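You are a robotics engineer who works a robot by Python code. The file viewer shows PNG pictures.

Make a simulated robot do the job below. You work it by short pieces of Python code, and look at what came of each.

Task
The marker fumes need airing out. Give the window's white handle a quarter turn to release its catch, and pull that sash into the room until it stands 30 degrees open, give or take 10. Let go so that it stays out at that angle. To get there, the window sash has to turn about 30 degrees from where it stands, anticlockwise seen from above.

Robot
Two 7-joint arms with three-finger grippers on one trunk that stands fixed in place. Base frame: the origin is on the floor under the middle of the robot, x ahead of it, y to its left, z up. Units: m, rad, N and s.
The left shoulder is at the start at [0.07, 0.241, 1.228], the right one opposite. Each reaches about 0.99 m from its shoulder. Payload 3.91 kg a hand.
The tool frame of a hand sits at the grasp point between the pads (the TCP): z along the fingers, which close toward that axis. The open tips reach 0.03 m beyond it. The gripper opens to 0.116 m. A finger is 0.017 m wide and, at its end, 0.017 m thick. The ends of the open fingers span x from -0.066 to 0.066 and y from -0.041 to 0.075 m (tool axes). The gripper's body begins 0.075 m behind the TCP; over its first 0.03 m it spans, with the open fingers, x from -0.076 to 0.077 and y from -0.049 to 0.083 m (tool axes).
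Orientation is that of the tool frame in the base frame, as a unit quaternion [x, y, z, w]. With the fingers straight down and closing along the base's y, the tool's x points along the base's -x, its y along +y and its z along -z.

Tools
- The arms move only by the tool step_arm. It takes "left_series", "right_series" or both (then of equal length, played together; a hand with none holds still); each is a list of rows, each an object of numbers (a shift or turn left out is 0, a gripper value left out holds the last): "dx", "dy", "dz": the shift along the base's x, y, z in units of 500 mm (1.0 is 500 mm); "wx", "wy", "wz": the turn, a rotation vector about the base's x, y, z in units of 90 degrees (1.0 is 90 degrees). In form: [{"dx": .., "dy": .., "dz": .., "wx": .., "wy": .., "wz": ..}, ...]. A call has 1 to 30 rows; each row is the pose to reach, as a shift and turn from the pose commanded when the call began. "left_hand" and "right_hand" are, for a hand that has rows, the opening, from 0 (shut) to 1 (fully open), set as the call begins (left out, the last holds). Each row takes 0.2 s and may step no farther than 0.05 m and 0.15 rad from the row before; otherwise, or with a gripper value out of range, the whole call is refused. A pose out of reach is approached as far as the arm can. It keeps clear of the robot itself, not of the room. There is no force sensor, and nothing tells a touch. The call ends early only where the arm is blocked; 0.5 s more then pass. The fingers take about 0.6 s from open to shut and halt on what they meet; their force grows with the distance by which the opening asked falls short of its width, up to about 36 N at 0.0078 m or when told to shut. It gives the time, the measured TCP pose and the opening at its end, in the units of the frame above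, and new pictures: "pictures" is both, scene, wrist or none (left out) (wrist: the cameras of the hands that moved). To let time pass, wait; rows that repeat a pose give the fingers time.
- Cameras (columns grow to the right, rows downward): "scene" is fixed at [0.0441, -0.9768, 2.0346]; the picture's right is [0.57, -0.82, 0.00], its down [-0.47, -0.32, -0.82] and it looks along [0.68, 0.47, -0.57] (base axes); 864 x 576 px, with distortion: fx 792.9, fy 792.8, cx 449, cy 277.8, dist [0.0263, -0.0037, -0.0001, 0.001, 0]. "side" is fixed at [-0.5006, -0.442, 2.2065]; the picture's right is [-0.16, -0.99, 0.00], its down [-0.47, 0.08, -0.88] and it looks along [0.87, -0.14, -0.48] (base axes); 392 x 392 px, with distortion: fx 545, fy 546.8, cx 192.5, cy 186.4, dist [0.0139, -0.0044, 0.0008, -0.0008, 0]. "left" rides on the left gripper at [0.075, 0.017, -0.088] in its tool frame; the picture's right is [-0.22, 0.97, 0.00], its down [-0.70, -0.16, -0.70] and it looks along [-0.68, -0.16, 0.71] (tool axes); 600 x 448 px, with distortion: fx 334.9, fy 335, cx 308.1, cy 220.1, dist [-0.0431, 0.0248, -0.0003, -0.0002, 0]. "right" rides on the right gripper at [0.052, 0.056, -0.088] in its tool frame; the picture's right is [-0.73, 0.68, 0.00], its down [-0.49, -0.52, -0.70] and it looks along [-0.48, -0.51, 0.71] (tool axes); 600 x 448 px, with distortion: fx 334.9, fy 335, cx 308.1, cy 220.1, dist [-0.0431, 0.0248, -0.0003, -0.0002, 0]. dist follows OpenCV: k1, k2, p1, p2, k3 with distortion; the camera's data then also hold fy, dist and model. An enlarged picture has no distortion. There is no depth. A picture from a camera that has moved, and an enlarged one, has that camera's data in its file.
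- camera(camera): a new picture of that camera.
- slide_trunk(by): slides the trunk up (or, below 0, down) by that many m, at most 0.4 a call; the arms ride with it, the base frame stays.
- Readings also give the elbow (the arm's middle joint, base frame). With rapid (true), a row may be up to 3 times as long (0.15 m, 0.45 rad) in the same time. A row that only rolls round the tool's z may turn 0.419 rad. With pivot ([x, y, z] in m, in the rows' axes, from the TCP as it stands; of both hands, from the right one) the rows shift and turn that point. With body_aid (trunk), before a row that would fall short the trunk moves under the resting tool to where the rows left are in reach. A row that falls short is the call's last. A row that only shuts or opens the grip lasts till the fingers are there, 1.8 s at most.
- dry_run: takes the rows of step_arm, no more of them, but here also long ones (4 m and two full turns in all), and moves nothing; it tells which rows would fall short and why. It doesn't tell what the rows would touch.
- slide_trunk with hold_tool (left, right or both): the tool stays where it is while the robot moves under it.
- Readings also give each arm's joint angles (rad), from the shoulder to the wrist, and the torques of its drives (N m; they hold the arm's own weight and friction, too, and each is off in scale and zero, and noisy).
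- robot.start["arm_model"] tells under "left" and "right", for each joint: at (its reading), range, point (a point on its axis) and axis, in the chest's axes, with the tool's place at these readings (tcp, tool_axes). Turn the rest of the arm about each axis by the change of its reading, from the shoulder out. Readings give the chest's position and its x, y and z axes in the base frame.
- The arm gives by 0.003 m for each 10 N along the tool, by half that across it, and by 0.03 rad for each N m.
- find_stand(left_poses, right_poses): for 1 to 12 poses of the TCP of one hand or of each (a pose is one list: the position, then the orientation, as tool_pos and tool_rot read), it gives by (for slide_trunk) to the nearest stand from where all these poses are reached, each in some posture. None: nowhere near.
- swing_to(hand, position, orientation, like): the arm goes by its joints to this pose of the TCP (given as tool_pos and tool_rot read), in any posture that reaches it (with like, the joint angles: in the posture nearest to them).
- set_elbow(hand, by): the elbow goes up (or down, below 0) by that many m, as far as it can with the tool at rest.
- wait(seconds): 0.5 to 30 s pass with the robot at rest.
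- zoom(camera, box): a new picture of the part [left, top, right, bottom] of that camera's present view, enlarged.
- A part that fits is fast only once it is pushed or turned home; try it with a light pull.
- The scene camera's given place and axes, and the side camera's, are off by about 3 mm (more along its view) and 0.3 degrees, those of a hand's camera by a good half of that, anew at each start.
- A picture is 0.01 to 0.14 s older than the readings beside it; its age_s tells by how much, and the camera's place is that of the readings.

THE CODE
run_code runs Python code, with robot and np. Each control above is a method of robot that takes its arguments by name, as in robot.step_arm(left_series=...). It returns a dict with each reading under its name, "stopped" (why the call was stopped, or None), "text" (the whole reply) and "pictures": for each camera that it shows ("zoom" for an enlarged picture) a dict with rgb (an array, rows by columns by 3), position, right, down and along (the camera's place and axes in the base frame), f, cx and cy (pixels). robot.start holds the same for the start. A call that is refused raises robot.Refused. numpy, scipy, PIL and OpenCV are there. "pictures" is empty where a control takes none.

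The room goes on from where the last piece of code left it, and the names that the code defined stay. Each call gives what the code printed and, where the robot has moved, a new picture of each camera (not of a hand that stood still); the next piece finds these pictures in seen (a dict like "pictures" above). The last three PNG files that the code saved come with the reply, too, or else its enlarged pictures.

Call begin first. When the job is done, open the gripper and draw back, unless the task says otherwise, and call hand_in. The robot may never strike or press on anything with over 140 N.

Request:
begin()

```text
The code runs in /workdir/runs/start0.
time: 0.0
left_tool_pos: [0.3549, -0.0402, 1.5754]
left_tool_rot: [0.001, 1.0, -0.001, 0.0]
left_opening: 0.1161
left_joint angles: [2.964, 0.03, 1.04, 1.005, 1.1, -2.859, 2.232]
left_joint torques: [10.14, 7.86, 2.01, -8.76, 0.0, -0.1, 0.06]
left_elbow: [0.1544, 0.224, 1.5898]
right_tool_pos: [0.3759, -0.4601, 1.5749]
right_tool_rot: [0.0, 1.0, 0.0, 0.001]
right_opening: 0.1158
right_joint angles: [2.964, -0.15, -1.004, 1.093, 2.112, 2.859, 0.983]
right_joint torques: [10.43, -4.67, -2.3, -8.95, -0.08, 0.01, 0.04]
right_elbow: [0.1545, -0.2126, 1.5883]
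trunk travel left (down, up): [-0.765, 0.075]
chest position: [0.0025, -0.001, 1.2284]
chest axes: [[1.0, -0.0004, -0.0023], [0.0004, 1.0, 0.0011], [0.0023, -0.0011, 1.0]]
at 0 s; pictures: scene, right, left, side
```

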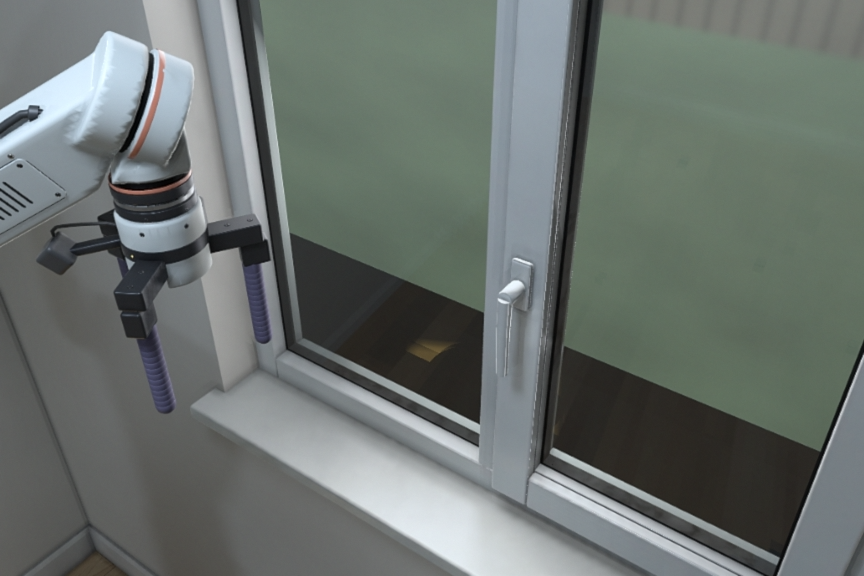

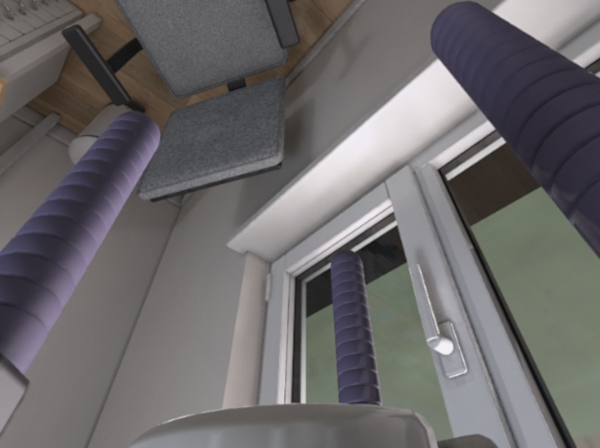

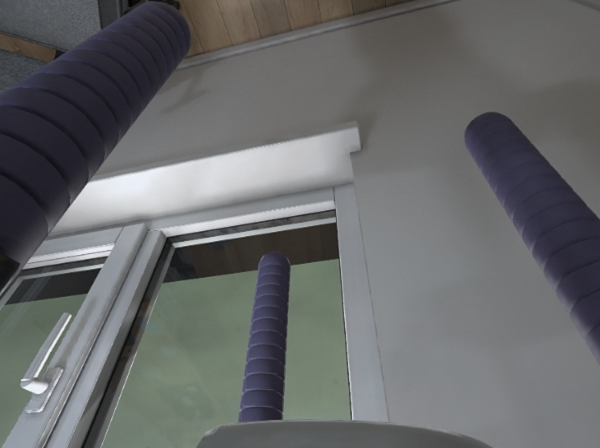

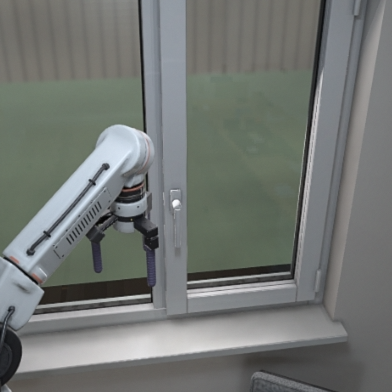

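```python
import json
st=robot.start
print(st.keys())
print(st['arm_model'])
for k,v in st['pictures'].items():
    print(k,{a:b for a,b in v.items() if a!='rgb'})
from PIL import Image
z1=robot.zoom(camera='scene',box=[450,240,594,384])
z2=robot.zoom(camera='side',box=[140,175,220,255])
z3=robot.zoom(camera='side',box=[240,220,392,372])
for i,z in enumerate([z1,z2,z3]):
    p=z['pictures']['zoom']; print({a:b for a,b in p.items() if a!='rgb'}, p['rgb'].shape)
```

```text
dict_keys(['stopped', 'text', 'time', 'left_tool_pos', 'left_tool_rot', 'left_opening', 'left_joint angles', 'left_joint torques', 'left_elbow', 'right_tool_pos', 'right_tool_rot', 'right_opening', 'right_joint angles', 'right_joint torques', 'right_elbow', 'trunk travel left (down, up)', 'chest position', 'chest axes', 'pictures', 'arm_model'])
{'left': {'at': [2.96409, 0.03002, 1.04091, 1.00531, 1.10008, -2.8585, 2.2328], 'range': [[-1.15192, 2.96706], [-0.40143, 2.56563], [-2.56563, 2.56563], [0.03491, 2.51327], [-2.86234, 2.86234], [-2.86234, 2.86234], [-3.00197, 3.00197]], 'point': [[0.0671, 0.1664, 0.0003], [0.0671, 0.2423, 0.0003], [0.0865, 0.2457, 0.1096], [0.1479, 0.2257, 0.3625], [0.2085, 0.1528, 0.45], [0.3456, -0.0358, 0.576], [0.346, -0.036, 0.521]], 'axis': [[0.0, -1.0, 0.0011], [-0.9847, 0.0002, 0.1743], [-0.1742, -0.0311, -0.9842], [0.8471, 0.505, -0.1658], [-0.5173, 0.7117, -0.4753], [-0.6855, 0.5346, 0.4943], [-0.0061, 0.0032, 1.0]], 'slides': [False, False, False, False, False, False, False], 'tcp': [0.347, -0.0366, 0.351], 'tool_axes': [[-1.0, 0.001, -0.0061], [0.001, 1.0, -0.0032], [0.0061, -0.0032, -1.0]]}, 'right': {'at': [2.96427, -0.1508, -1.00322, 1.09188, 2.11167, 2.85885, 0.98279], 'range': [[-1.15192, 2.96706], [-0.40143, 2.56563], [-2.56563, 2.56563], [0.03491, 2.51327], [-2.86234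, 2.86234], [-2.86234, 2.86234], [-3.00197, 3.00197]], 'point': [[0.0671, -0.1638, 0.0007], [0.0671, -0.2397, 0.0008], [0.0862, -0.2229, 0.1089], [0.1488, -0.2108, 0.3621], [0.2164, -0.2776, 0.4492], [0.3672, -0.4552, 0.5757], [0.3676, -0.4555, 0.5207]], 'axis': [[0.0, -1.0, 0.0011], [0.9847, -0.0002, -0.1741], [0.1722, 0.1513, 0.9734], [0.8162, 0.5313, -0.2269], [0.5688, -0.6701, 0.477], [0.7237, -0.483, -0.4929], [0.007, -0.0046, -1.0]], 'slides': [False, False, False, False, False, False, False], 'tcp': [0.3688, -0.4562, 0.3507], 'tool_axes': [[-1.0, 0.0005, -0.007], [0.0005, 1.0, -0.0046], [0.007, -0.0046, -1.0]]}}
scene {'position': array([ 0.0441, -0.9768,  2.0346]), 'right': array([ 0.5692, -0.8222,  0.    ]), 'down': array([-0.4658, -0.3225, -0.824 ]), 'along': array([ 0.6775,  0.4691, -0.5666]), 'f': 792.9, 'cx': 449.0, 'cy': 277.8, 'fy': 792.8, 'dist': array([ 0.0263, -0.0037, -0.0001,  0.001 ,  0.    ]), 'model': 'radial', 'age_s': 0.025}
right {'position': array([ 0.3243, -0.4024,  1.6631]), 'right': array([ 7.323e-01,  6.810e-01, -7.000e-04]), 'down': array([ 0.4861, -0.522 ,  0.7009]), 'along': array([ 0.4769, -0.5136, -0.7133]), 'f': 334.9, 'cx': 308.1, 'cy': 220.1, 'fy': 335.0, 'dist': array([-0.0431,  0.0248, -0.0003, -0.0002,  0.    ]), 'model': 'radial', 'age_s': 0.035}
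left {'position': array([ 0.2808, -0.0224,  1.6626]), 'right': array([ 0.2265,  0.974 , -0.0012]), 'down': array([ 0.6964, -0.1611,  0.6994]), 'along': array([ 0.6809, -0.1593, -0.7148]), 'f': 334.9, 'cx': 308.1, 'cy': 220.1, 'fy': 335.0, 'dist': array([-0.0431,  0.0248, -0.0003, -0.0002,  0.    ]), 'model': 'radial', 'age_s': 0.044}
side {'position': array([-0.5006, -0.442 ,  2.2065]), 'right': array([-0.1568, -0.9876,  0.    ]), 'down': array([-0.4747,  0.0754, -0.8769]), 'along': array([ 0.8661, -0.1375, -0.4806]), 'f': 545.0, 'cx': 192.5, 'cy': 186.4, 'fy': 546.8, 'dist': array([ 0.0139, -0.0044,  0.0008, -0.0008,  0.    ]), 'model': 'radial', 'age_s': 0.051}
{'position': array([ 0.0441, -0.9768,  2.0346]), 'right': array([ 0.5692, -0.8222,  0.    ]), 'down': array([-0.4658, -0.3225, -0.824 ]), 'along': array([ 0.6775,  0.4691, -0.5666]), 'f': 3173.8, 'cx': 140.1, 'cy': 151.1, 'age_s': 0.025} (576, 864, 3)
{'position': array([-0.5006, -0.442 ,  2.2065]), 'right': array([-0.1568, -0.9876,  0.    ]), 'down': array([-0.4747,  0.0754, -0.8769]), 'along': array([ 0.8661, -0.1375, -0.4806]), 'f': 2671.1, 'cx': 257.2, 'cy': 56.3, 'age_s': 0.051} (392, 392, 3)
{'position': array([-0.5006, -0.442 ,  2.2065]), 'right': array([-0.1568, -0.9876,  0.    ]), 'down': array([-0.4747,  0.0754, -0.8769]), 'along': array([ 0.8661, -0.1375, -0.4806]), 'f': 1406.9, 'cx': -122.5, 'cy': -85.4, 'age_s': 0.051} (392, 392, 3)
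at 0 s; pictures: 002_zoom.png, 003_zoom.png, 004_zoom.png
```

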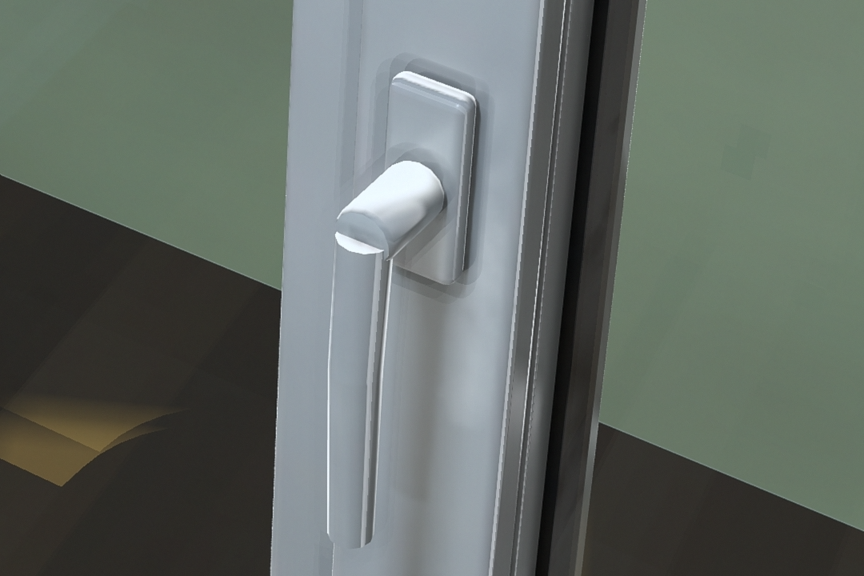

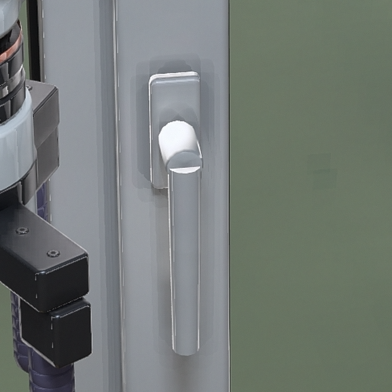

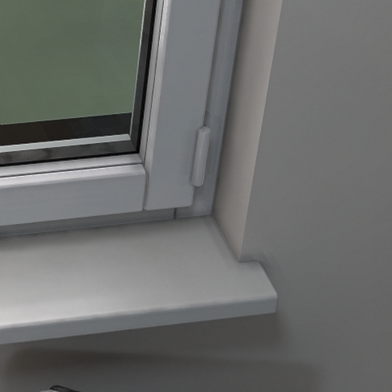

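```python
import cv2
def ray(p,u,v):
    if 'dist' in p and p.get('dist') is not None:
        K=np.array([[p['f'],0,p['cx']],[0,p.get('fy',p['f']),p['cy']],[0,0,1.]])
        x,y=cv2.undistortPoints(np.array([[[u,v]]],float),K,np.array(p['dist'],float))[0,0]
    else:
        x=(u-p['cx'])/p['f'];y=(v-p['cy'])/p['f']
    d=x*np.array(p['right'])+y*np.array(p['down'])+np.array(p['along'])
    return np.array(p['position'],float),d/np.linalg.norm(d)
def tri(*obs):
    A=np.zeros((3,3));b=np.zeros(3);R=[]
    for p,u,v in obs:
        o,d=ray(p,u,v);M=np.eye(3)-np.outer(d,d);A+=M;b+=M@o;R.append((o,M))
    X=np.linalg.solve(A,b)
    return X.round(4),[round(float(np.linalg.norm(M@(X-o))),4) for o,M in R]
def proj(p,X):
    d=np.array(X)-p['position'];x=d@p['right']/(d@p['along']);y=d@p['down']/(d@p['along'])
    if 'dist' in p and p.get('dist') is not None:
        k1,k2,p1,p2,k3=p['dist'];r2=x*x+y*y;s=1+k1*r2+k2*r2*r2+k3*r2**3
        x,y=x*s+2*p1*x*y+p2*(r2+2*x*x),y*s+p1*(r2+2*y*y)+2*p2*x*y
    return np.array([p['cx']+p['f']*x,p['cy']+p.get('fy',p['f'])*y])
def Z(cam,box):
    return robot.zoom(camera=cam,box=box)['pictures']['zoom']
zs1=z1['pictures']['zoom'];zd1=z2['pictures']['zoom'];zd2=z3['pictures']['zoom']
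zr1=Z('right',[360,255,520,385])
zl1=Z('left',[0,300,140,425])
zr2=Z('right',[215,220,355,340])
print(tri((zs1,361,230),(zd1,185,162)))
print(tri((zs1,347,544),(zd1,185,351)))
```

```text
(array([ 0.7116, -0.5946,  1.4759]), [0.0026, 0.0026])
(array([ 0.7143, -0.5936,  1.3506]), [0.0014, 0.0014])
at 0 s; pictures: 005_zoom.png, 006_zoom.png, 007_zoom.png
```

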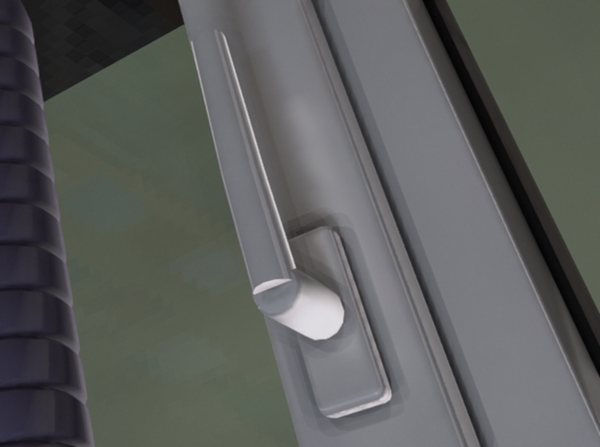

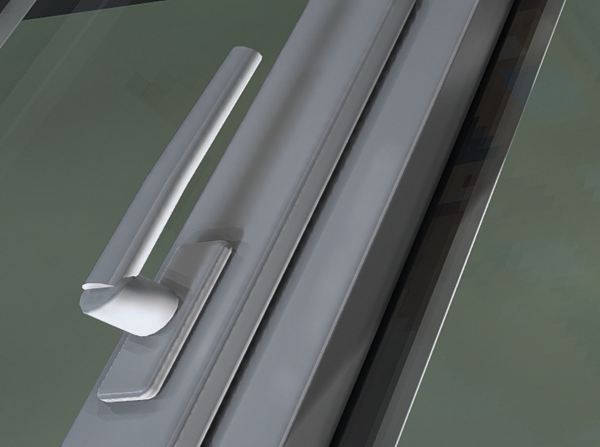

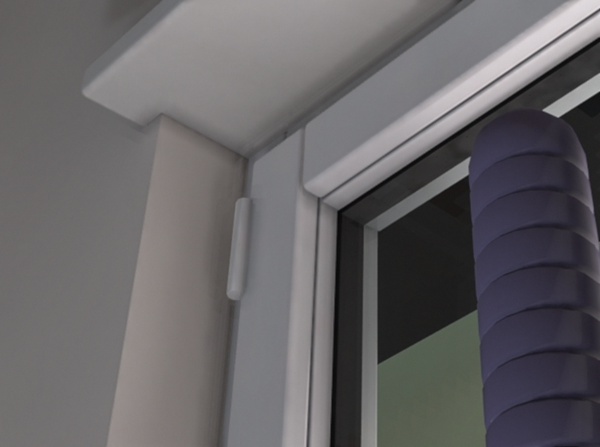

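```python
print('hub face',tri((zs1,361,231),(zd1,185,162),(zr1,276,297),(zl1,98,298)))
print('hub face2',tri((zs1,361,231),(zr1,276,297),(zl1,98,298)))
print('tip',tri((zs1,346,544),(zd1,185,351),(zr1,205,33),(zl1,241,48)))
print('plate TL',tri((zs1,394,79),(zd1,152,79),(zr1,385,400),(zl1,151,397)))
print('plate TR',tri((zs1,468,103),(zd1,197,78),(zr1,328,415),(zl1,99,397)))
print('plate BR',tri((zs1,454,283),(zr1,281,236),(zl1,181,244)) )
print('hinge top',tri((zd2,203,129),(zr2,234,296)))
print('hinge bot',tri((zd2,198,185),(zr2,243,200)))
print('sill corner',tri((zd2,277,294),(zr2,83,90)))
print('reveal corner',tri((zd2,240,260),(zr2,161,115)))
zd3=Z('side',[310,0,392,82])
zd4=Z('side',[130,260,230,360])
zs2=Z('scene',[440,420,600,540])
```

```text
hub face (array([ 0.72  , -0.5926,  1.4698]), [0.0033, 0.0042, 0.0003, 0.0018])
hub face2 (array([ 0.7197, -0.5906,  1.4704]), [0.0016, 0.0015, 0.0014])
tip (array([ 0.7196, -0.5919,  1.3455]), [0.0021, 0.003, 0.0009, 0.0016])
plate TL (array([ 0.7586, -0.58  ,  1.5002]), [0.0031, 0.0042, 0.001, 0.0025])
plate TR (array([ 0.7578, -0.6049,  1.4997]), [0.0032, 0.004, 0.0017, 0.0016])
plate BR (array([ 0.7568, -0.6019,  1.431 ]), [0.0033, 0.0027, 0.0023])
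hinge top (array([ 0.7632, -1.0334,  1.1843]), [0.002, 0.002])
hinge bot (array([ 0.7663, -1.0386,  1.0966]), [0.0022, 0.0022])
sill corner (array([ 0.6477, -1.1003,  1.0195]), [0.0001, 0.0001])
reveal corner (array([ 0.707 , -1.0781,  1.0231]), [0.0013, 0.0013])
at 0 s; pictures: 008_zoom.png, 009_zoom.png, 010_zoom.png
```

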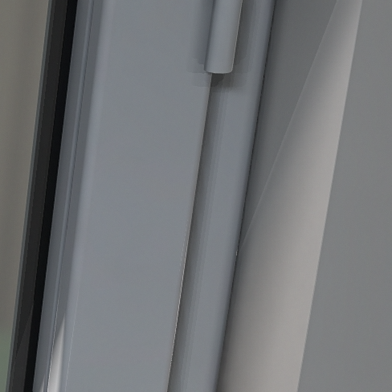

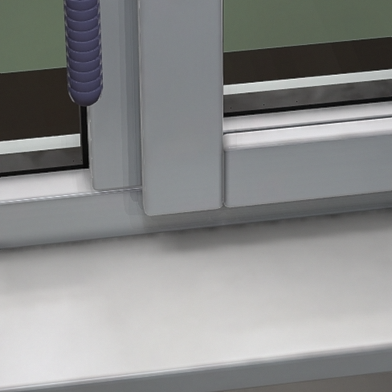

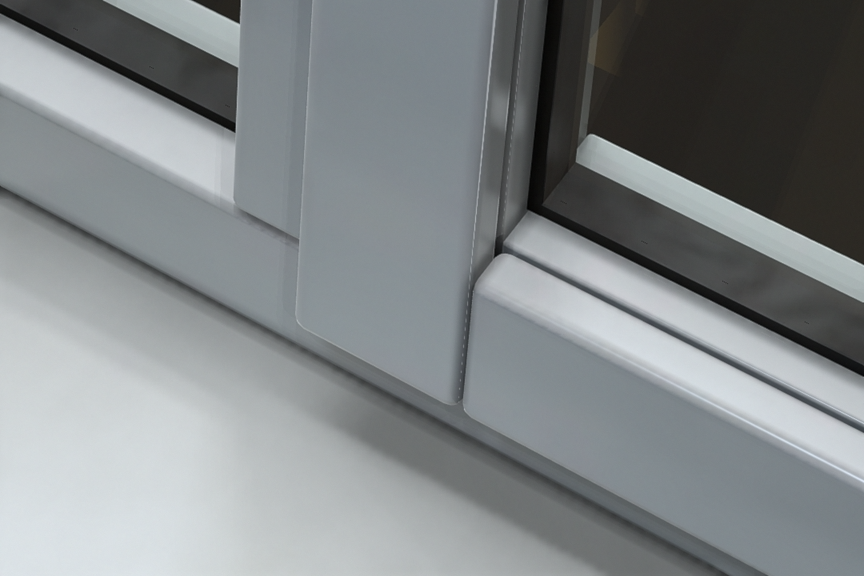

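```python
from scipy.spatial.transform import Rotation as Rot
P=st['pictures']
def onplane(p,u,v,ax,val):
    o,d=ray(p,u,v);return (o+d*(val-o[ax])/d[ax]).round(4)
print('sill left corner',tri((P['scene'],191,406),(P['left'],358,125)))
print('sash bottom L',tri((zs2,298,324),(zd4,145,213)))
print('sash bottom R of stile',tri((zs2,458,405),(zd4,222,208)))
for u,v in [(298,324),(458,405),(466,412),(768,575)]: print(onplane(zs2,u,v,2,1.06))
for u,v in [(0,222),(140,208),(190,205)]: print(onplane(zd2,u,v,2,1.06))
print('sill edge',[onplane(P['scene'],u,v,2,1.02) for u,v in [(191,406),(470,571)]], onplane(zd2,277,294,2,1.02))
RB=Rot.from_matrix(np.array([[0,0,-1],[0,1,0],[1,0,0]]).T)
HUB=np.array([0.72,-0.592,1.469]);HINGE=np.array([0.762,-1.036,0])
def pose(turn,opn,r=0.06,back=0.0,R0=RB,yoff=-0.006):
    Rt=Rot.from_rotvec([-np.radians(turn),0,0])
    p=HUB+Rt.apply([-back,yoff,-r]);R=Rt*R0
    Ro=Rot.from_rotvec([0,0,np.radians(opn)])
    return HINGE+Ro.apply(p-HINGE),Ro*R
def pl(pr): return list(map(float,pr[0]))+list(map(float,pr[1].as_quat()))
poses=[pose(0,0,back=0.12),pose(0,0),pose(45,0),pose(90,0),pose(90,15),pose(90,30),pose(90,30,back=0.08)]
print(robot.find_stand(right_poses=[pl(p) for p in poses])['text'])
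def rows_for(poses,p0,R0):
    out=[]
    for p,R in poses:
        d=(p-p0)/0.5;w=(R*R0.inv()).as_rotvec()/(np.pi/2)
        out.append(dict(dx=float(d[0]),dy=float(d[1]),dz=float(d[2]),wx=float(w[0]),wy=float(w[1]),wz=float(w[2])))
    return out
p0=np.array(st['right_tool_pos']);R0=Rot.from_quat(st['right_tool_rot'])
print(robot.dry_run(right_series=rows_for(poses,p0,R0))['text'])
```

```text
sill left corner (array([ 6.3810e-01, -2.0000e-04,  1.0348e+00]), [0.0024, 0.0024])
sash bottom L (array([ 0.7577, -0.5632,  1.077 ]), [0.0014, 0.0014])
sash bottom R of stile (array([ 0.7578, -0.6222,  1.0757]), [0.0031, 0.0031])
[ 0.7718 -0.5549  1.06  ]
[ 0.773  -0.6143  1.06  ]
[ 0.772  -0.6178  1.06  ]
[ 0.7707 -0.7245  1.06  ]
[ 0.7764 -0.7951  1.06  ]
[ 0.7744 -0.9709  1.06  ]
[ 0.7701 -1.0334  1.06  ]
sill edge [array([0.6498, 0.0153, 1.02  ]), array([ 0.6512, -0.5936,  1.02  ])] [ 0.647  -1.0999  1.02  ]
by: 0.0
right hand would fall short: row 1, 2, 3, 4, 5, 6, 7 (row 1: joint 1, 5 at its end (1 is at the shoulder); short by 0.254 m and 1.274 rad; another posture of the arm reaches the last pose; with body_aid the robot looks for a place from which the rows are in reach)
at 0 s; pictures: scene, side
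```

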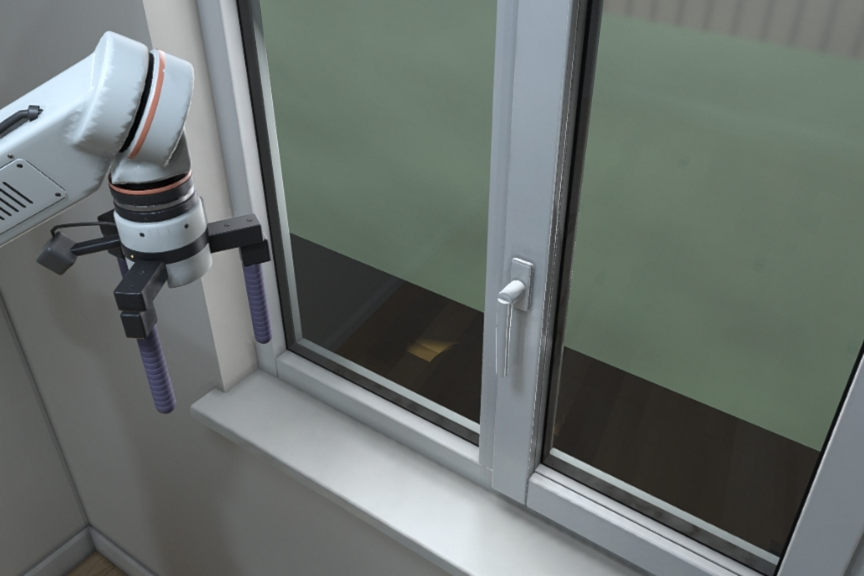

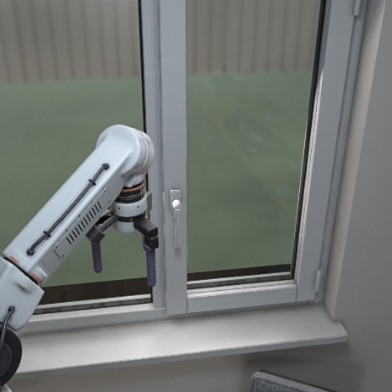

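```python
from scipy.optimize import least_squares
AM=st['arm_model']['right']
chest=np.array(st['chest position']);CA=np.array(st['chest axes']).T
lo=np.array(AM['range'])[:,0];hi=np.array(AM['range'])[:,1]
AX=np.array(AM['axis']);AX/=np.linalg.norm(AX,axis=1)[:,None];PT=np.array(AM['point']);AT=np.array(AM['at'])
TA=Rot.from_matrix(np.array(AM['tool_axes']).T).as_matrix()
def rod(a,t):
    K=np.array([[0,-a[2],a[1]],[a[2],0,-a[0]],[-a[1],a[0],0]]);return np.eye(3)+np.sin(t)*K+(1-np.cos(t))*K@K
def fk(q,dz=0,full=False):
    R=CA.copy();t=chest+np.array([0,0,dz]);pts=[];axs=[]
    for i in range(7):
        pts.append(R@PT[i]+t);axs.append(R@AX[i])
        Ri=rod(AX[i],q[i]-AT[i]);t=t+R@(PT[i]-Ri@PT[i]);R=R@Ri
    p=R@np.array(AM['tcp'])+t
    if full: return p,R@TA,np.array(pts),np.array(axs)
    return p,R@TA
def jac(q,dz=0):
    p,R,pts,axs=fk(q,dz,True);return np.vstack([np.cross(axs,p-pts).T,axs.T])
def ik(pr,q0,dz=0,it=60):
    q=np.array(q0,float);Rt=pr[1].as_matrix()
    for k in range(it):
        p,R=fk(q,dz);e=np.r_[pr[0]-p,0.3*Rot.from_matrix(Rt@R.T).as_rotvec()]
        if np.linalg.norm(e)<2e-4:break
        J=jac(q,dz);J[3:]*=0.3
        dq=J.T@np.linalg.solve(J@J.T+2e-4*np.eye(6),e);m=np.abs(dq).max()
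        if m>0.4:dq*=0.4/m
        q=np.clip(q+dq,lo,hi)
    return q,np.linalg.norm(e)
print(fk(st['right_joint angles']))
RA=RB*Rot.from_rotvec([0,0,np.pi])
rng=np.random.default_rng(0)
import time;t0=time.time()
res={}
for name,R0_,yo in [('B',RB,-0.006),('A',RA,0.006)]:
    path=[pose(0,0,back=b,R0=R0_,yoff=yo) for b in (0.14,0.07,0)]+[pose(t,0,R0=R0_,yoff=yo) for t in range(15,91,15)]+[pose(90,o,R0=R0_,yoff=yo) for o in range(5,36,5)]+[pose(90,32,back=0.08,R0=R0_,yoff=yo)]
    out=[]
    for k in range(60):
        q,e=ik(path[0],rng.uniform(lo,hi))
        if e>1e-3:continue
        Q=[q];ok=True
        for pr in path[1:]:
            q,e=ik(pr,q);Q.append(q)
            if e>1e-3: ok=False;break
        if ok:
            Q=np.array(Q);mar=np.minimum(Q-lo,hi-Q).min();sv=min(np.linalg.svd(jac(q)*np.array([1,1,1,.3,.3,.3])[:,None])[1][-1] for q in Q)
            out.append((mar,sv,Q))
    out.sort(key=lambda a:-a[0]);res[name]=out
    for mar,sv,Q in out[:10]:
        print(name,round(mar,2),round(sv,3),Q[0].round(2),Q[-2].round(2),fk(Q[0],0,True)[2][3].round(2),fk(Q[-2],0,True)[2][3].round(2))
print(time.time()-t0)
```

```text
(array([ 0.37177792, -0.45821066,  1.57720724]), array([[-0.99999134,  0.00218795,  0.00424056],
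       [ 0.0021835 ,  0.99999694, -0.00164765],
       [-0.00424459, -0.00163745, -0.9999929 ]]))
B 0.44 0.042 [-0.58  1.32 -1.92  1.91 -1.59 -0.78  0.37] [-0.61  1.67 -1.81  0.8  -0.02 -1.76 -2.04] [ 0.04 -0.61  1.17] [ 0.12 -0.61  1.28]
B 0.06 0.064 [ 1.71 -0.1  -1.91  1.91 -1.06  2.37  0.98] [ 1.65  0.9  -2.47  0.8  -0.21  2.74 -0.5 ] [ 0.44 -0.23  1.29] [ 0.28 -0.54  1.27]
B 0.01 0.06 [ 1.55 -0.03 -2.04  1.91 -0.9   2.39  1.14] [ 1.61  0.94 -2.53  0.8  -0.02  2.64 -0.4 ] [ 0.44 -0.26  1.24] [ 0.27 -0.55  1.26]
B 0.01 0.068 [ 2.96  0.12 -0.92  1.91  2.34 -1.25 -1.86] [ 2.81  0.76 -0.98  0.8   2.25 -2.2  -2.41] [ 0.15 -0.31  1.58] [ 0.17 -0.52  1.46]
B 0.0 0.031 [ 0.62  2.24  2.53  1.91 -1.86  0.11  0.76] [ 1.59  1.42  2.57  0.8  -0.27 -1.86 -1.89] [-0.03 -0.54  1.42] [ 0.14 -0.6   1.26]
B 0.0 0.073 [ 2.72 -0.03 -1.1   1.91  2.61 -1.56 -1.61] [ 2.69  0.71 -1.14  0.8   2.6  -2.37 -2.29] [ 0.24 -0.26  1.56] [ 0.2  -0.51  1.46]
B 0.0 0.065 [ 2.28 -0.17 -1.45  1.91 -1.34  2.    0.71] [ 1.7   0.87 -2.4   0.8  -0.45  2.86 -0.65] [ 0.35 -0.21  1.47] [ 0.29 -0.54  1.28]
B 0.0 0.035 [ 1.13  1.93  2.33  1.91 -1.5  -0.33  0.35] [ 1.59  1.42  2.57  0.8  -0.27 -1.86 -1.89] [-0.02 -0.6   1.3 ] [ 0.14 -0.6   1.26]
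B 0.0 0.074 [ 2.97  0.13 -0.92  1.91 -1.49  1.24  0.59] [ 2.79  0.75 -1.01  0.8  -2.43  2.23 -0.84] [ 0.15 -0.31  1.58] [ 0.17 -0.51  1.46]
B 0.0 0.065 [ 2.19 -0.17 -1.53  1.91 -1.32  2.07  0.74] [ 1.7   0.87 -2.4   0.8  -0.45  2.86 -0.65] [ 0.37 -0.21  1.44] [ 0.29 -0.54  1.28]
A 0.0 0.056 [ 1.77 -0.15 -1.87  1.94 -2.51 -2.34  2.68] [ 1.63  0.87 -2.39  0.83 -0.95 -2.86  1.96] [ 0.43 -0.22  1.31] [ 0.29 -0.54  1.27]
A 0.0 0.076 [ 2.65 -0.1  -1.15  1.94  2.69 -1.63  1.61] [ 2.69  0.71 -1.13  0.83  2.58 -2.37  0.81] [ 0.26 -0.23  1.55] [ 0.2  -0.5   1.46]
A 0.0 0.062 [ 1.5  -0.04 -2.08  1.94 -2.19 -2.39  3.  ] [ 1.54  0.94 -2.52  0.83 -0.93 -2.62  1.8 ] [ 0.44 -0.26  1.22] [ 0.27 -0.55  1.25]
A 0.0 0.062 [ 1.5  -0.04 -2.08  1.94 -2.19 -2.39  3.  ] [ 1.54  0.94 -2.52  0.83 -0.93 -2.62  1.8 ] [ 0.44 -0.26  1.22] [ 0.27 -0.55  1.25]
A 0.0 0.076 [ 2.5  -0.15 -1.27  1.94  2.86 -1.79  1.77] [ 2.69  0.71 -1.13  0.83  2.58 -2.37  0.81] [ 0.3  -0.22  1.52] [ 0.2  -0.5   1.46]
A 0.0 0.076 [ 2.63 -0.11 -1.17  1.94  2.72 -1.66  1.63] [ 2.69  0.71 -1.13  0.83  2.58 -2.37  0.81] [ 0.26 -0.23  1.55] [ 0.2  -0.5   1.46]
A 0.0 0.076 [ 2.5  -0.15 -1.27  1.94  2.86 -1.79  1.77] [ 2.69  0.71 -1.13  0.83  2.58 -2.37  0.81] [ 0.3  -0.22  1.52] [ 0.2  -0.5   1.46]
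A 0.0 0.076 [ 2.5  -0.15 -1.27  1.94  2.86 -1.79  1.77] [ 2.69  0.71 -1.13  0.83  2.58 -2.37  0.81] [ 0.3  -0.22  1.52] [ 0.2  -0.5   1.46]
26.975499391555786
at 0 s; pictures: none, as the robot has not moved
```

```python
print('chair',tri((P['side'],252,378),(P['right'],281,163)))
print([onplane(P['right'],u,v,2,1.0) for u,v in [(281,163),(140,198)]])
def ikm(pr,q0,dz=0,it=40,gain=0.15):
    q=np.array(q0,float);Rt=pr[1].as_matrix();mid=(lo+hi)/2
    for k in range(it):
        p,R=fk(q,dz);e=np.r_[pr[0]-p,0.3*Rot.from_matrix(Rt@R.T).as_rotvec()]
        J=jac(q,dz);J[3:]*=0.3
        Ji=J.T@np.linalg.inv(J@J.T+1e-4*np.eye(6))
        g=1/(q-lo+0.1)**2-1/(hi-q+0.1)**2
        n=np.linalg.svd(J)[2][-1]
        dq=Ji@e+(np.clip(gain*(n@g),-.05,.05)*n if k<it-4 else 0);m=np.abs(dq).max()
        if m>0.4:dq*=0.4/m
        q=np.clip(q+dq,lo,hi)
    return q,np.linalg.norm(e)
path=[pose(0,0,back=b) for b in (0.2,0.1,0)]+[pose(t,0) for t in range(30,91,30)]+[pose(90,o) for o in range(10,31,10)]+[pose(90,30,back=0.08)]
for dz in (0,0.06):
  for seed in ([0.5,0.8,-0.9,1.9,-0.3,-1,0],[0.5,0.8,-0.9,1.9,-2.5,1,0],[0.5,0.8,-0.9,1.9,0.5,1,-1],[-0.58,1.32,-1.92,1.91,-1.59,-0.78,0.37]):
    q=seed;print('dz',dz,seed)
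    for i,pr in enumerate(path):
        q,e=ikm(pr,q,dz,it=40 if i==0 else 14)
        if i in(0,2,5,8,9):print('  ',i,q.round(2),round(e,4),fk(q,dz,True)[2][3].round(2),round(np.linalg.svd(jac(q)*np.array([1,1,1,.3,.3,.3])[:,None])[1][-1],3))
```

```text
chair (array([ 0.6039, -0.8025,  0.9469]), [0.0121, 0.0121])
[array([ 0.5907, -0.7843,  1.    ]), array([ 0.3885, -1.1217,  1.    ])]
dz 0 [0.5, 0.8, -0.9, 1.9, -0.3, -1, 0]
   0 [-0.4   1.17 -1.92  2.02 -1.5  -1.    0.36] 0.0 [ 0.03 -0.59  1.12] 0.101
   2 [-0.71  1.69 -2.08  1.57 -1.67 -0.42  0.39] 0.0 [ 0.13 -0.6   1.27] 0.044
   5 [-0.68  1.78 -2.02  1.32 -1.22 -0.53 -1.57] 0.0 [ 0.15 -0.6   1.3 ] 0.052
   8 [-0.52  1.61 -1.9   0.99 -0.19 -1.51 -2.06] 0.0 [ 0.1  -0.61  1.26] 0.076
   9 [-0.42  1.56 -1.83  0.91 -0.21 -1.74 -1.94] 0.0 [ 0.09 -0.61  1.25] 0.073
dz 0 [0.5, 0.8, -0.9, 1.9, -2.5, 1, 0]
   0 [ 2.45 -0.14 -1.42  2.02 -1.54  2.04  0.56] 0.0 [ 0.31 -0.22  1.51] 0.118
   2 [ 2.49  0.01 -0.99  1.57 -1.21  1.32  0.82] 0.0 [ 0.31 -0.27  1.51] 0.131
   5 [ 2.29  0.04 -1.33  1.32 -1.18  1.49 -0.47] 0.0 [ 0.35 -0.29  1.47] 0.134
   8 [ 2.58  0.54 -1.29  0.99 -2.09  2.38 -0.98] 0.0 [ 0.24 -0.46  1.48] 0.101
   9 [ 2.67  0.66 -1.36  0.91 -2.27  2.52 -1.07] 0.0 [ 0.2  -0.49  1.47] 0.092
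dz 0 [0.5, 0.8, -0.9, 1.9, 0.5, 1, -1]
   0 [ 2.43 -0.14 -1.44  2.02 -1.53  2.07  0.56] 0.0 [ 0.32 -0.22  1.51] 0.116
   2 [ 2.49  0.01 -0.99  1.57 -1.21  1.32  0.82] 0.0 [ 0.31 -0.27  1.51] 0.131
   5 [ 2.29  0.04 -1.33  1.32 -1.18  1.49 -0.47] 0.0 [ 0.35 -0.29  1.47] 0.134
   8 [ 2.58  0.54 -1.29  0.99 -2.09  2.38 -0.98] 0.0 [ 0.24 -0.46  1.48] 0.101
   9 [ 2.67  0.66 -1.36  0.91 -2.27  2.52 -1.07] 0.0 [ 0.2  -0.49  1.47] 0.092
dz 0 [-0.58, 1.32, -1.92, 1.91, -1.59, -0.78, 0.37]
   0 [-0.4   1.17 -1.92  2.02 -1.5  -1.    0.36] 0.0 [ 0.03 -0.59  1.12] 0.101
   2 [-0.71  1.69 -2.08  1.57 -1.67 -0.42  0.39] 0.0 [ 0.13 -0.6   1.27] 0.044
   5 [-0.68  1.78 -2.02  1.32 -1.22 -0.53 -1.57] 0.0 [ 0.15 -0.6   1.3 ] 0.052
   8 [-0.52  1.61 -1.9   0.99 -0.19 -1.51 -2.06] 0.0 [ 0.1  -0.61  1.26] 0.076
   9 [-0.42  1.56 -1.83  0.91 -0.21 -1.74 -1.94] 0.0 [ 0.09 -0.61  1.25] 0.073
dz 0.06 [0.5, 0.8, -0.9, 1.9, -0.3, -1, 0]
   0 [-0.38  1.03 -2.01  2.09 -1.56 -0.95  0.28] 0.0 [ 0.02 -0.57  1.13] 0.095
   2 [-0.73  1.63 -2.16  1.63 -1.87 -0.31  0.51] 0.0 [ 0.12 -0.61  1.31] 0.033
   5 [-0.71  1.7  -2.08  1.41 -1.29 -0.42 -1.58] 0.0 [ 0.13 -0.6   1.34] 0.042
   8 [-0.51  1.5  -1.98  1.11 -0.21 -1.44 -2.14] 0.0 [ 0.08 -0.61  1.28] 0.081
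   9 [-0.38  1.43 -1.91  1.04 -0.24 -1.69 -2.  ] 0.0 [ 0.07 -0.61  1.27] 0.081
dz 0.06 [0.5, 0.8, -0.9, 1.9, -2.5, 1, 0]
   0 [ 2.48 -0.07 -1.3   2.09 -1.52  2.02  0.39] 0.0 [ 0.3  -0.25  1.58] 0.117
   2 [ 2.48  0.07 -0.9   1.63 -1.17  1.34  0.65] 0.0 [ 0.31 -0.29  1.57] 0.134
   5 [ 2.34  0.07 -1.17  1.41 -1.19  1.46 -0.65] 0.0 [ 0.34 -0.3   1.53] 0.137
   8 [ 2.57  0.56 -1.22  1.11 -2.15  2.36 -1.12] 0.0 [ 0.24 -0.46  1.53] 0.114
   9 [ 2.67  0.67 -1.3   1.04 -2.34  2.5  -1.21] 0.0 [ 0.2  -0.5   1.53] 0.107
dz 0.06 [0.5, 0.8, -0.9, 1.9, 0.5, 1, -1]
   0 [ 2.46 -0.08 -1.31  2.09 -1.52  2.05  0.39] 0.0 [ 0.31 -0.24  1.57] 0.114
   2 [ 2.48  0.07 -0.9   1.63 -1.17  1.34  0.65] 0.0 [ 0.31 -0.29  1.57] 0.134
   5 [ 2.34  0.07 -1.17  1.41 -1.19  1.46 -0.65] 0.0 [ 0.34 -0.3   1.53] 0.137
   8 [ 2.57  0.56 -1.22  1.11 -2.15  2.36 -1.12] 0.0 [ 0.24 -0.46  1.53] 0.114
   9 [ 2.67  0.67 -1.3   1.04 -2.34  2.5  -1.21] 0.0 [ 0.2  -0.5   1.53] 0.107
dz 0.06 [-0.58, 1.32, -1.92, 1.91, -1.59, -0.78, 0.37]
   0 [-0.42  1.04 -1.99  2.09 -1.56 -0.92  0.28] 0.0 [ 0.02 -0.58  1.14] 0.093
   2 [-0.73  1.63 -2.16  1.63 -1.87 -0.31  0.51] 0.0 [ 0.12 -0.61  1.31] 0.033
   5 [-0.71  1.7  -2.08  1.41 -1.29 -0.42 -1.58] 0.0 [ 0.13 -0.6   1.34] 0.042
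   8 [-0.51  1.5  -1.98  1.11 -0.21 -1.44 -2.14] 0.0 [ 0.08 -0.61  1.28] 0.081
   9 [-0.38  1.43 -1.91  1.04 -0.24 -1.69 -2.  ] 0.0 [ 0.07 -0.61  1.27] 0.081
at 0 s; pictures: none, as the robot has not moved
```

```python
qg,e=ikm(pose(0,0,back=0.2),[2.45,-0.14,-1.42,2.02,-1.54,2.04,0.56])
q0=np.array(st['right_joint angles'])
for s in np.linspace(0,1,11):
    p,R,pts,ax=fk(q0+(qg-q0)*s,0,True);print(round(s,1),p.round(2),R[:,2].round(2),'wrist',pts[5].round(2),'elbow',pts[3].round(2))
print(robot.dry_run(left_series=[dict(dy=0.08*i) for i in range(1,5)])['text'])
```

```text
0.0 [ 0.37 -0.46  1.58] [ 0. -0. -1.] wrist [ 0.37 -0.46  1.8 ] elbow [ 0.15 -0.21  1.59]
0.1 [ 0.3  -0.52  1.56] [-0.39 -0.15 -0.91] wrist [ 0.39 -0.49  1.76] elbow [ 0.17 -0.21  1.59]
0.2 [ 0.23 -0.56  1.58] [-0.75 -0.19 -0.63] wrist [ 0.4  -0.51  1.72] elbow [ 0.19 -0.21  1.58]
0.3 [ 0.19 -0.57  1.63] [-0.97 -0.15 -0.21] wrist [ 0.4  -0.54  1.67] elbow [ 0.2  -0.22  1.58]
0.4 [ 0.19 -0.57  1.69] [-0.96 -0.06  0.26] wrist [ 0.4  -0.56  1.63] elbow [ 0.22 -0.22  1.57]
0.5 [ 0.23 -0.57  1.74] [-0.74  0.03  0.68] wrist [ 0.4  -0.57  1.59] elbow [ 0.23 -0.22  1.56]
0.6 [ 0.31 -0.56  1.76] [-0.34  0.09  0.94] wrist [ 0.38 -0.59  1.55] elbow [ 0.25 -0.22  1.55]
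0.7 [ 0.4  -0.57  1.73] [0.14 0.1  0.98] wrist [ 0.37 -0.59  1.51] elbow [ 0.26 -0.22  1.55]
0.8 [ 0.48 -0.58  1.65] [0.59 0.07 0.81] wrist [ 0.35 -0.6   1.47] elbow [ 0.28 -0.22  1.54]
0.9 [ 0.52 -0.6   1.54] [0.89 0.03 0.45] wrist [ 0.32 -0.6   1.44] elbow [ 0.29 -0.22  1.53]
1.0 [ 0.52 -0.6   1.41] [ 1. -0.  0.] wrist [ 0.29 -0.6   1.41] elbow [ 0.3  -0.22  1.52]
left hand would fall short: row 2, 3, 4 (row 2: joint 1, 6 at its end (1 is at the shoulder); short by 0.011 m and 0.0 rad; the last pose is in reach with the trunk moved by 0.05 m; with body_aid the robot looks for a place from which the rows are in reach)
at 0 s; pictures: scene, side
```

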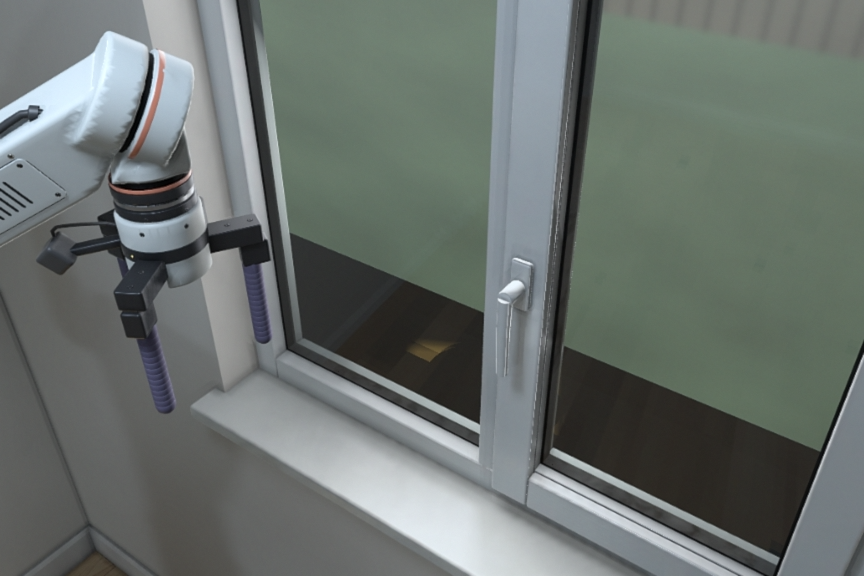

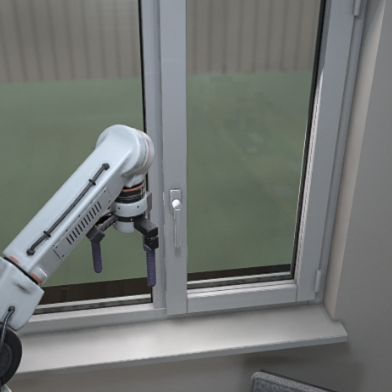

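```python
def show(r):
    for k in ('stopped','time','right_tool_pos','right_tool_rot','right_opening','right_joint angles','right_joint torques','right_elbow','chest position'): print(k,r.get(k))
r=robot.step_arm(left_series=[dict(dy=0.04,dz=0.03),dict(dy=0.08,dz=0.06),dict(dy=0.12,dz=0.09)])
print(r['stopped'],r['left_tool_pos'])
pr=pose(0,0,back=0.25)
qg,e=ikm(pr,qg);print(qg,e)
try:
    r=robot.swing_to(hand='right',position=pl(pr)[:3],orientation=pl(pr)[3:],like=list(map(float,qg)))
    print(r['text'])
except robot.Refused as ex: print('refused',ex)
```

```text
None [0.354, -0.0344, 1.5785]
[ 2.49181997 -0.12389011 -1.49091419  2.09327104 -1.69459362  2.1821556
  0.4400112 ] 3.680199312076205e-16
time: 10.9
left_tool_pos: [0.3538, -0.0345, 1.5785]
left_tool_rot: [0.001, 1.0, -0.003, 0.003]
left_opening: 0.1161
left_joint angles: [2.971, 0.047, 1.042, 1.018, 1.089, -2.85, 2.224]
left_joint torques: [10.45, 8.04, 2.1, -8.61, -0.04, -0.07, 0.04]
left_elbow: [0.1505, 0.2315, 1.591]
right_tool_pos: [0.4691, -0.5988, 1.4089]
right_tool_rot: [0.0, 0.708, 0.001, 0.706]
right_opening: 0.1158
right_joint angles: [2.541, -0.124, -1.473, 2.1, -1.707, 2.14, 0.443]
right_joint torques: [12.12, -8.1, -6.54, -8.84, 1.07, 1.06, 0.06]
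right_elbow: [0.2831, -0.2256, 1.5315]
trunk travel left (down, up): [-0.765, 0.075]
chest position: [0.0026, -0.0013, 1.2283]
chest axes: [[1.0, 0.0, -0.0024], [0.0, 1.0, 0.0013], [0.0024, -0.0013, 1.0]]
at 11 s; pictures: scene, right, left, side
```

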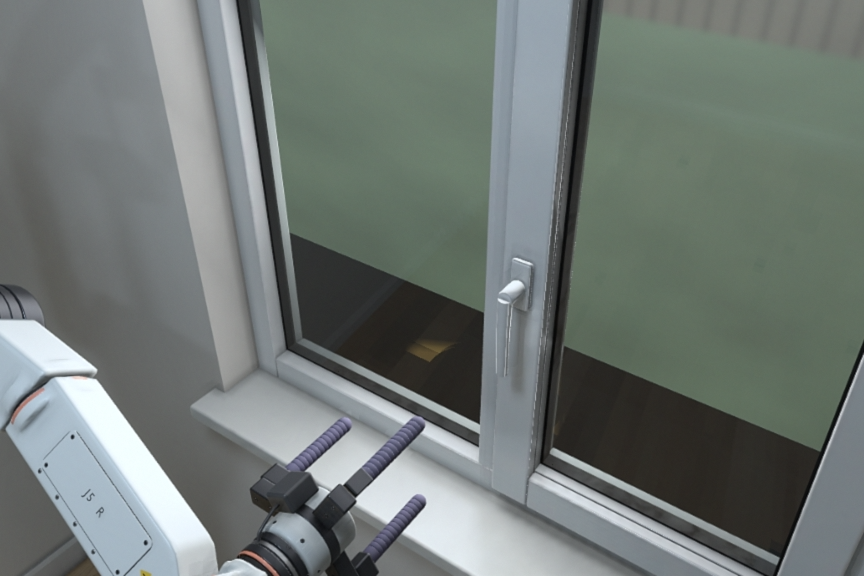

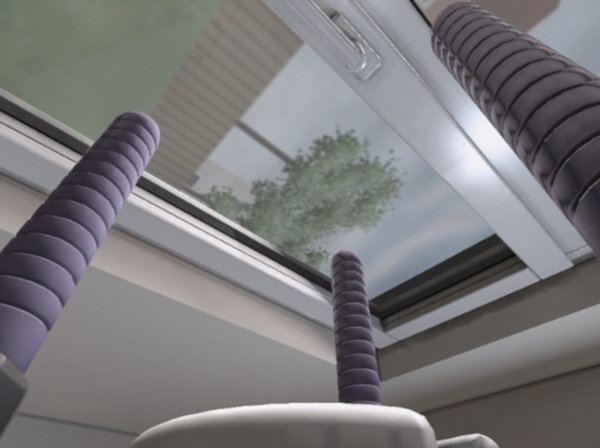

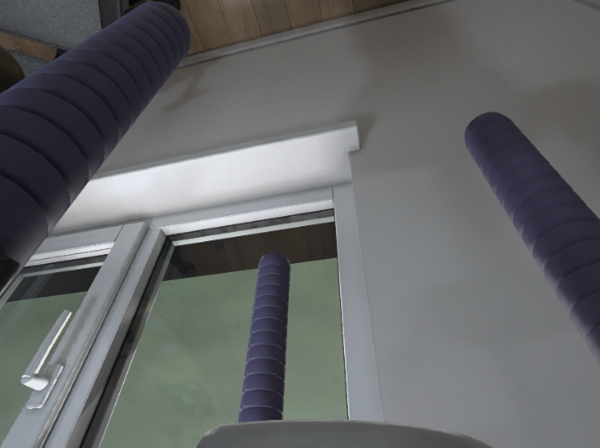

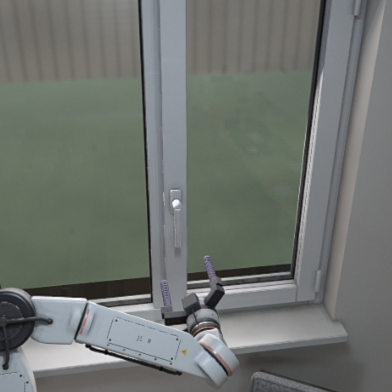

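```python
CMD=[pr[0].copy(),pr[1]]
def go(poses,hand=None,pictures=None,**kw):
    rows=rows_for(poses,CMD[0],CMD[1]);a=dict(right_series=rows,**kw)
    if hand is not None:a['right_hand']=hand
    if pictures:a['pictures']=pictures
    r=robot.step_arm(**a)
    pm=np.array(r['right_tool_pos']);Rm=Rot.from_quat(r['right_tool_rot'])
    CMD[0]=poses[-1][0].copy();CMD[1]=poses[-1][1]
    print('t',r['time'],'stop',r['stopped'],'pos',pm,'err mm',((pm-CMD[0])*1e3).round(1),'rot deg',np.degrees((Rm*CMD[1].inv()).as_rotvec()).round(1),'open',r['right_opening'],'\n   tq',r['right_joint torques'],'q',r['right_joint angles'])
    ex=[l for l in r['text'].split('\n') if not l.startswith(('time','left_','right_','trunk','chest'))]
    if ex:print(ex)
    return r
full=[pose(0,0,back=b) for b in (0.2,0.15,0.1,0.05,0)]+[pose(t,0) for t in range(15,91,15)]+[pose(90,o) for o in range(5,36,5)]+[pose(90,33,back=0.05),pose(90,33,back=0.1)]
print(robot.dry_run(right_series=rows_for(full,*CMD))['text'])
r=go([pose(0,0,back=b) for b in np.linspace(0.225,0.10,6)])
```

```text
every row is in reach
t 12.6 stop None pos [ 0.6176 -0.5978  1.4088] err mm [-2.4  0.2 -0.2] rot deg [0.1 0.1 0.1] open 0.1158 
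   tq [18.35, -6.11, -9.01, -7.25, 1.24, 0.72, 0.05] q [2.293, -0.164, -1.391, 1.841, -1.274, 1.868, 0.775]
["right joints allow a turn about the tool's z of: [2.269, -5.236]"]
at 13 s; pictures: scene, right, side
```

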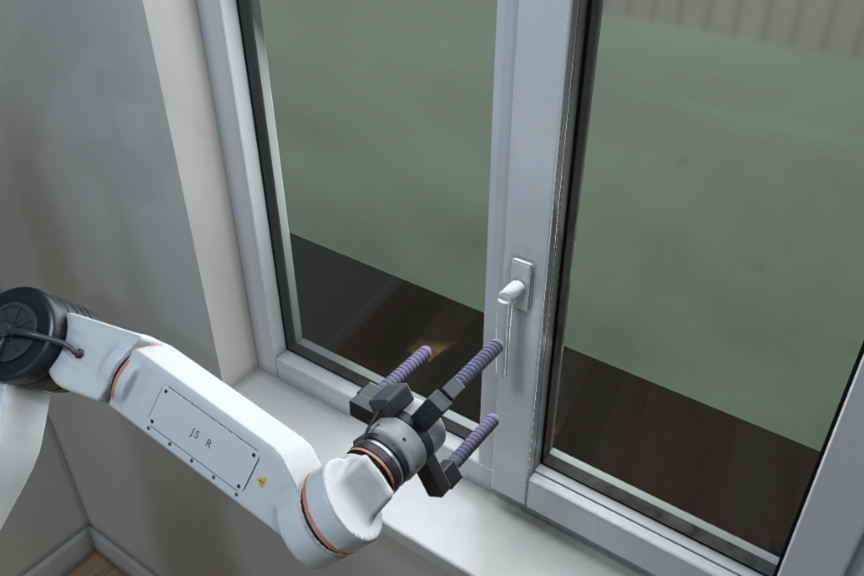

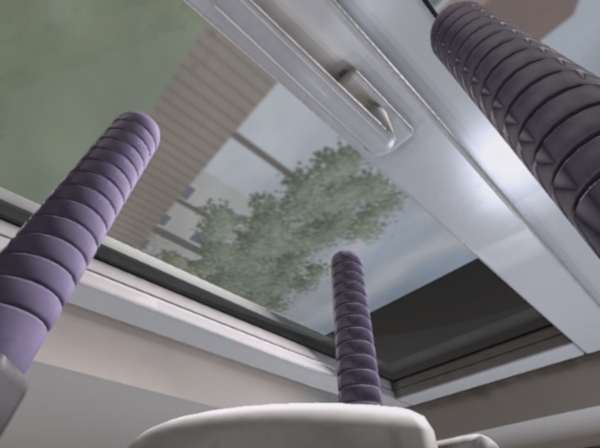

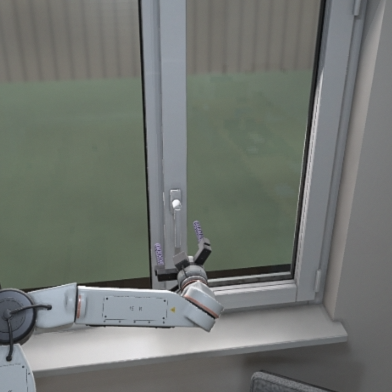

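```python
def mark(p,pts,name):
    im=np.ascontiguousarray(p['rgb']).copy()
    for X in pts:
        u,v=proj(p,X);cv2.drawMarker(im,(int(round(u)),int(round(v))),(255,0,0),cv2.MARKER_CROSS,8,1)
    Image.fromarray(im).save(name)
zr3=Z('right',[310,50,430,170])
zr4=Z('right',[190,0,430,180])
pts=[[0.72,-0.592,1.469],[0.7196,-0.592,1.3455],[0.758,-0.58,1.50],[0.758,-0.605,1.50],[0.757,-0.58,1.431],[0.757,-0.605,1.431]]
mark(zr3,pts,'a.png');mark(zr4,pts,'b.png')
print([proj(zr3,X).round() for X in pts])
print(zr3['position'])
```

```text
[array([342., 332.]), array([-264., -251.]), array([454., 288.]), array([356., 365.]), array([229.,  50.]), array([129., 152.])]
[ 0.5292 -0.5418  1.3572]
at 13 s; pictures: a.png, b.png
```

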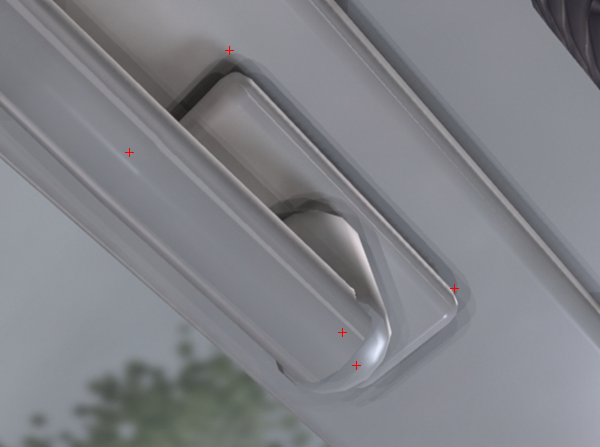

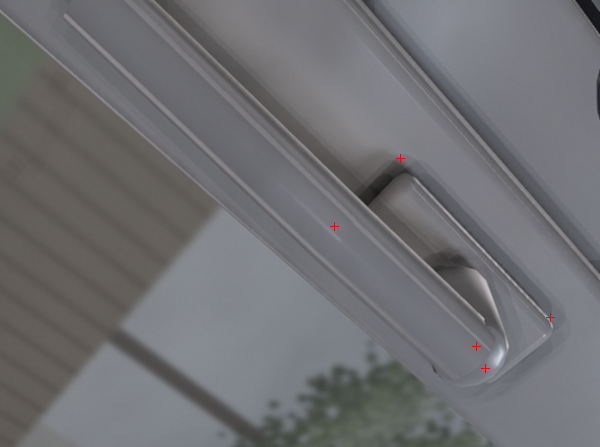

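```python
print('hub',tri((zr3,335,350),(zr1,276,297),(zl1,98,298),(zs1,361,231)))
print('hub',tri((zr3,335,350),(zr1,276,297)))
print('TL',tri((zr3,450,312),(zr1,385,400),(zl1,151,397),(zs1,394,79)))
print('BL',tri((zr3,236,78),(zr1,327,227),(zl1,224,243)))
print('neck base',tri((zs1,414,192),(zd1,176,140),(zr1,319,315),(zl1,153,310)))
HUB=np.array([0.72,-0.592,1.470])
r=go([pose(0,0,back=b,r=0.065) for b in (0.1,0.085,0.07,0.055,0.04)],hand=0.6)
a=Z('scene',[440,270,584,414]);b=Z('left',[0,290,160,440])
```

```text
hub (array([ 0.7197, -0.592 ,  1.4703]), [0.0029, 0.0002, 0.002, 0.0025])
hub (array([ 0.7196, -0.5937,  1.4703]), [0.0013, 0.0013])
TL (array([ 0.7573, -0.5796,  1.5015]), [0.0042, 0.0003, 0.0036, 0.002])
BL (array([ 0.7558, -0.5802,  1.4332]), [0.0026, 0.0005, 0.0022])
neck base (array([ 0.7501, -0.5924,  1.4663]), [0.0031, 0.0036, 0.0016, 0.0022])
t 14.1 stop None pos [ 0.6797 -0.5971  1.4064] err mm [-0.3  0.9  1.4] rot deg [0.2 0.2 0. ] open 0.0697 
   tq [21.2, -5.92, -9.68, -7.14, 1.3, 0.72, -0.05] q [2.241, -0.152, -1.346, 1.703, -1.147, 1.707, 0.887]
["right joints allow a turn about the tool's z of: [2.269, -5.061]"]
at 14 s; pictures: scene, right, side, 025_zoom.png, 026_zoom.png
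```

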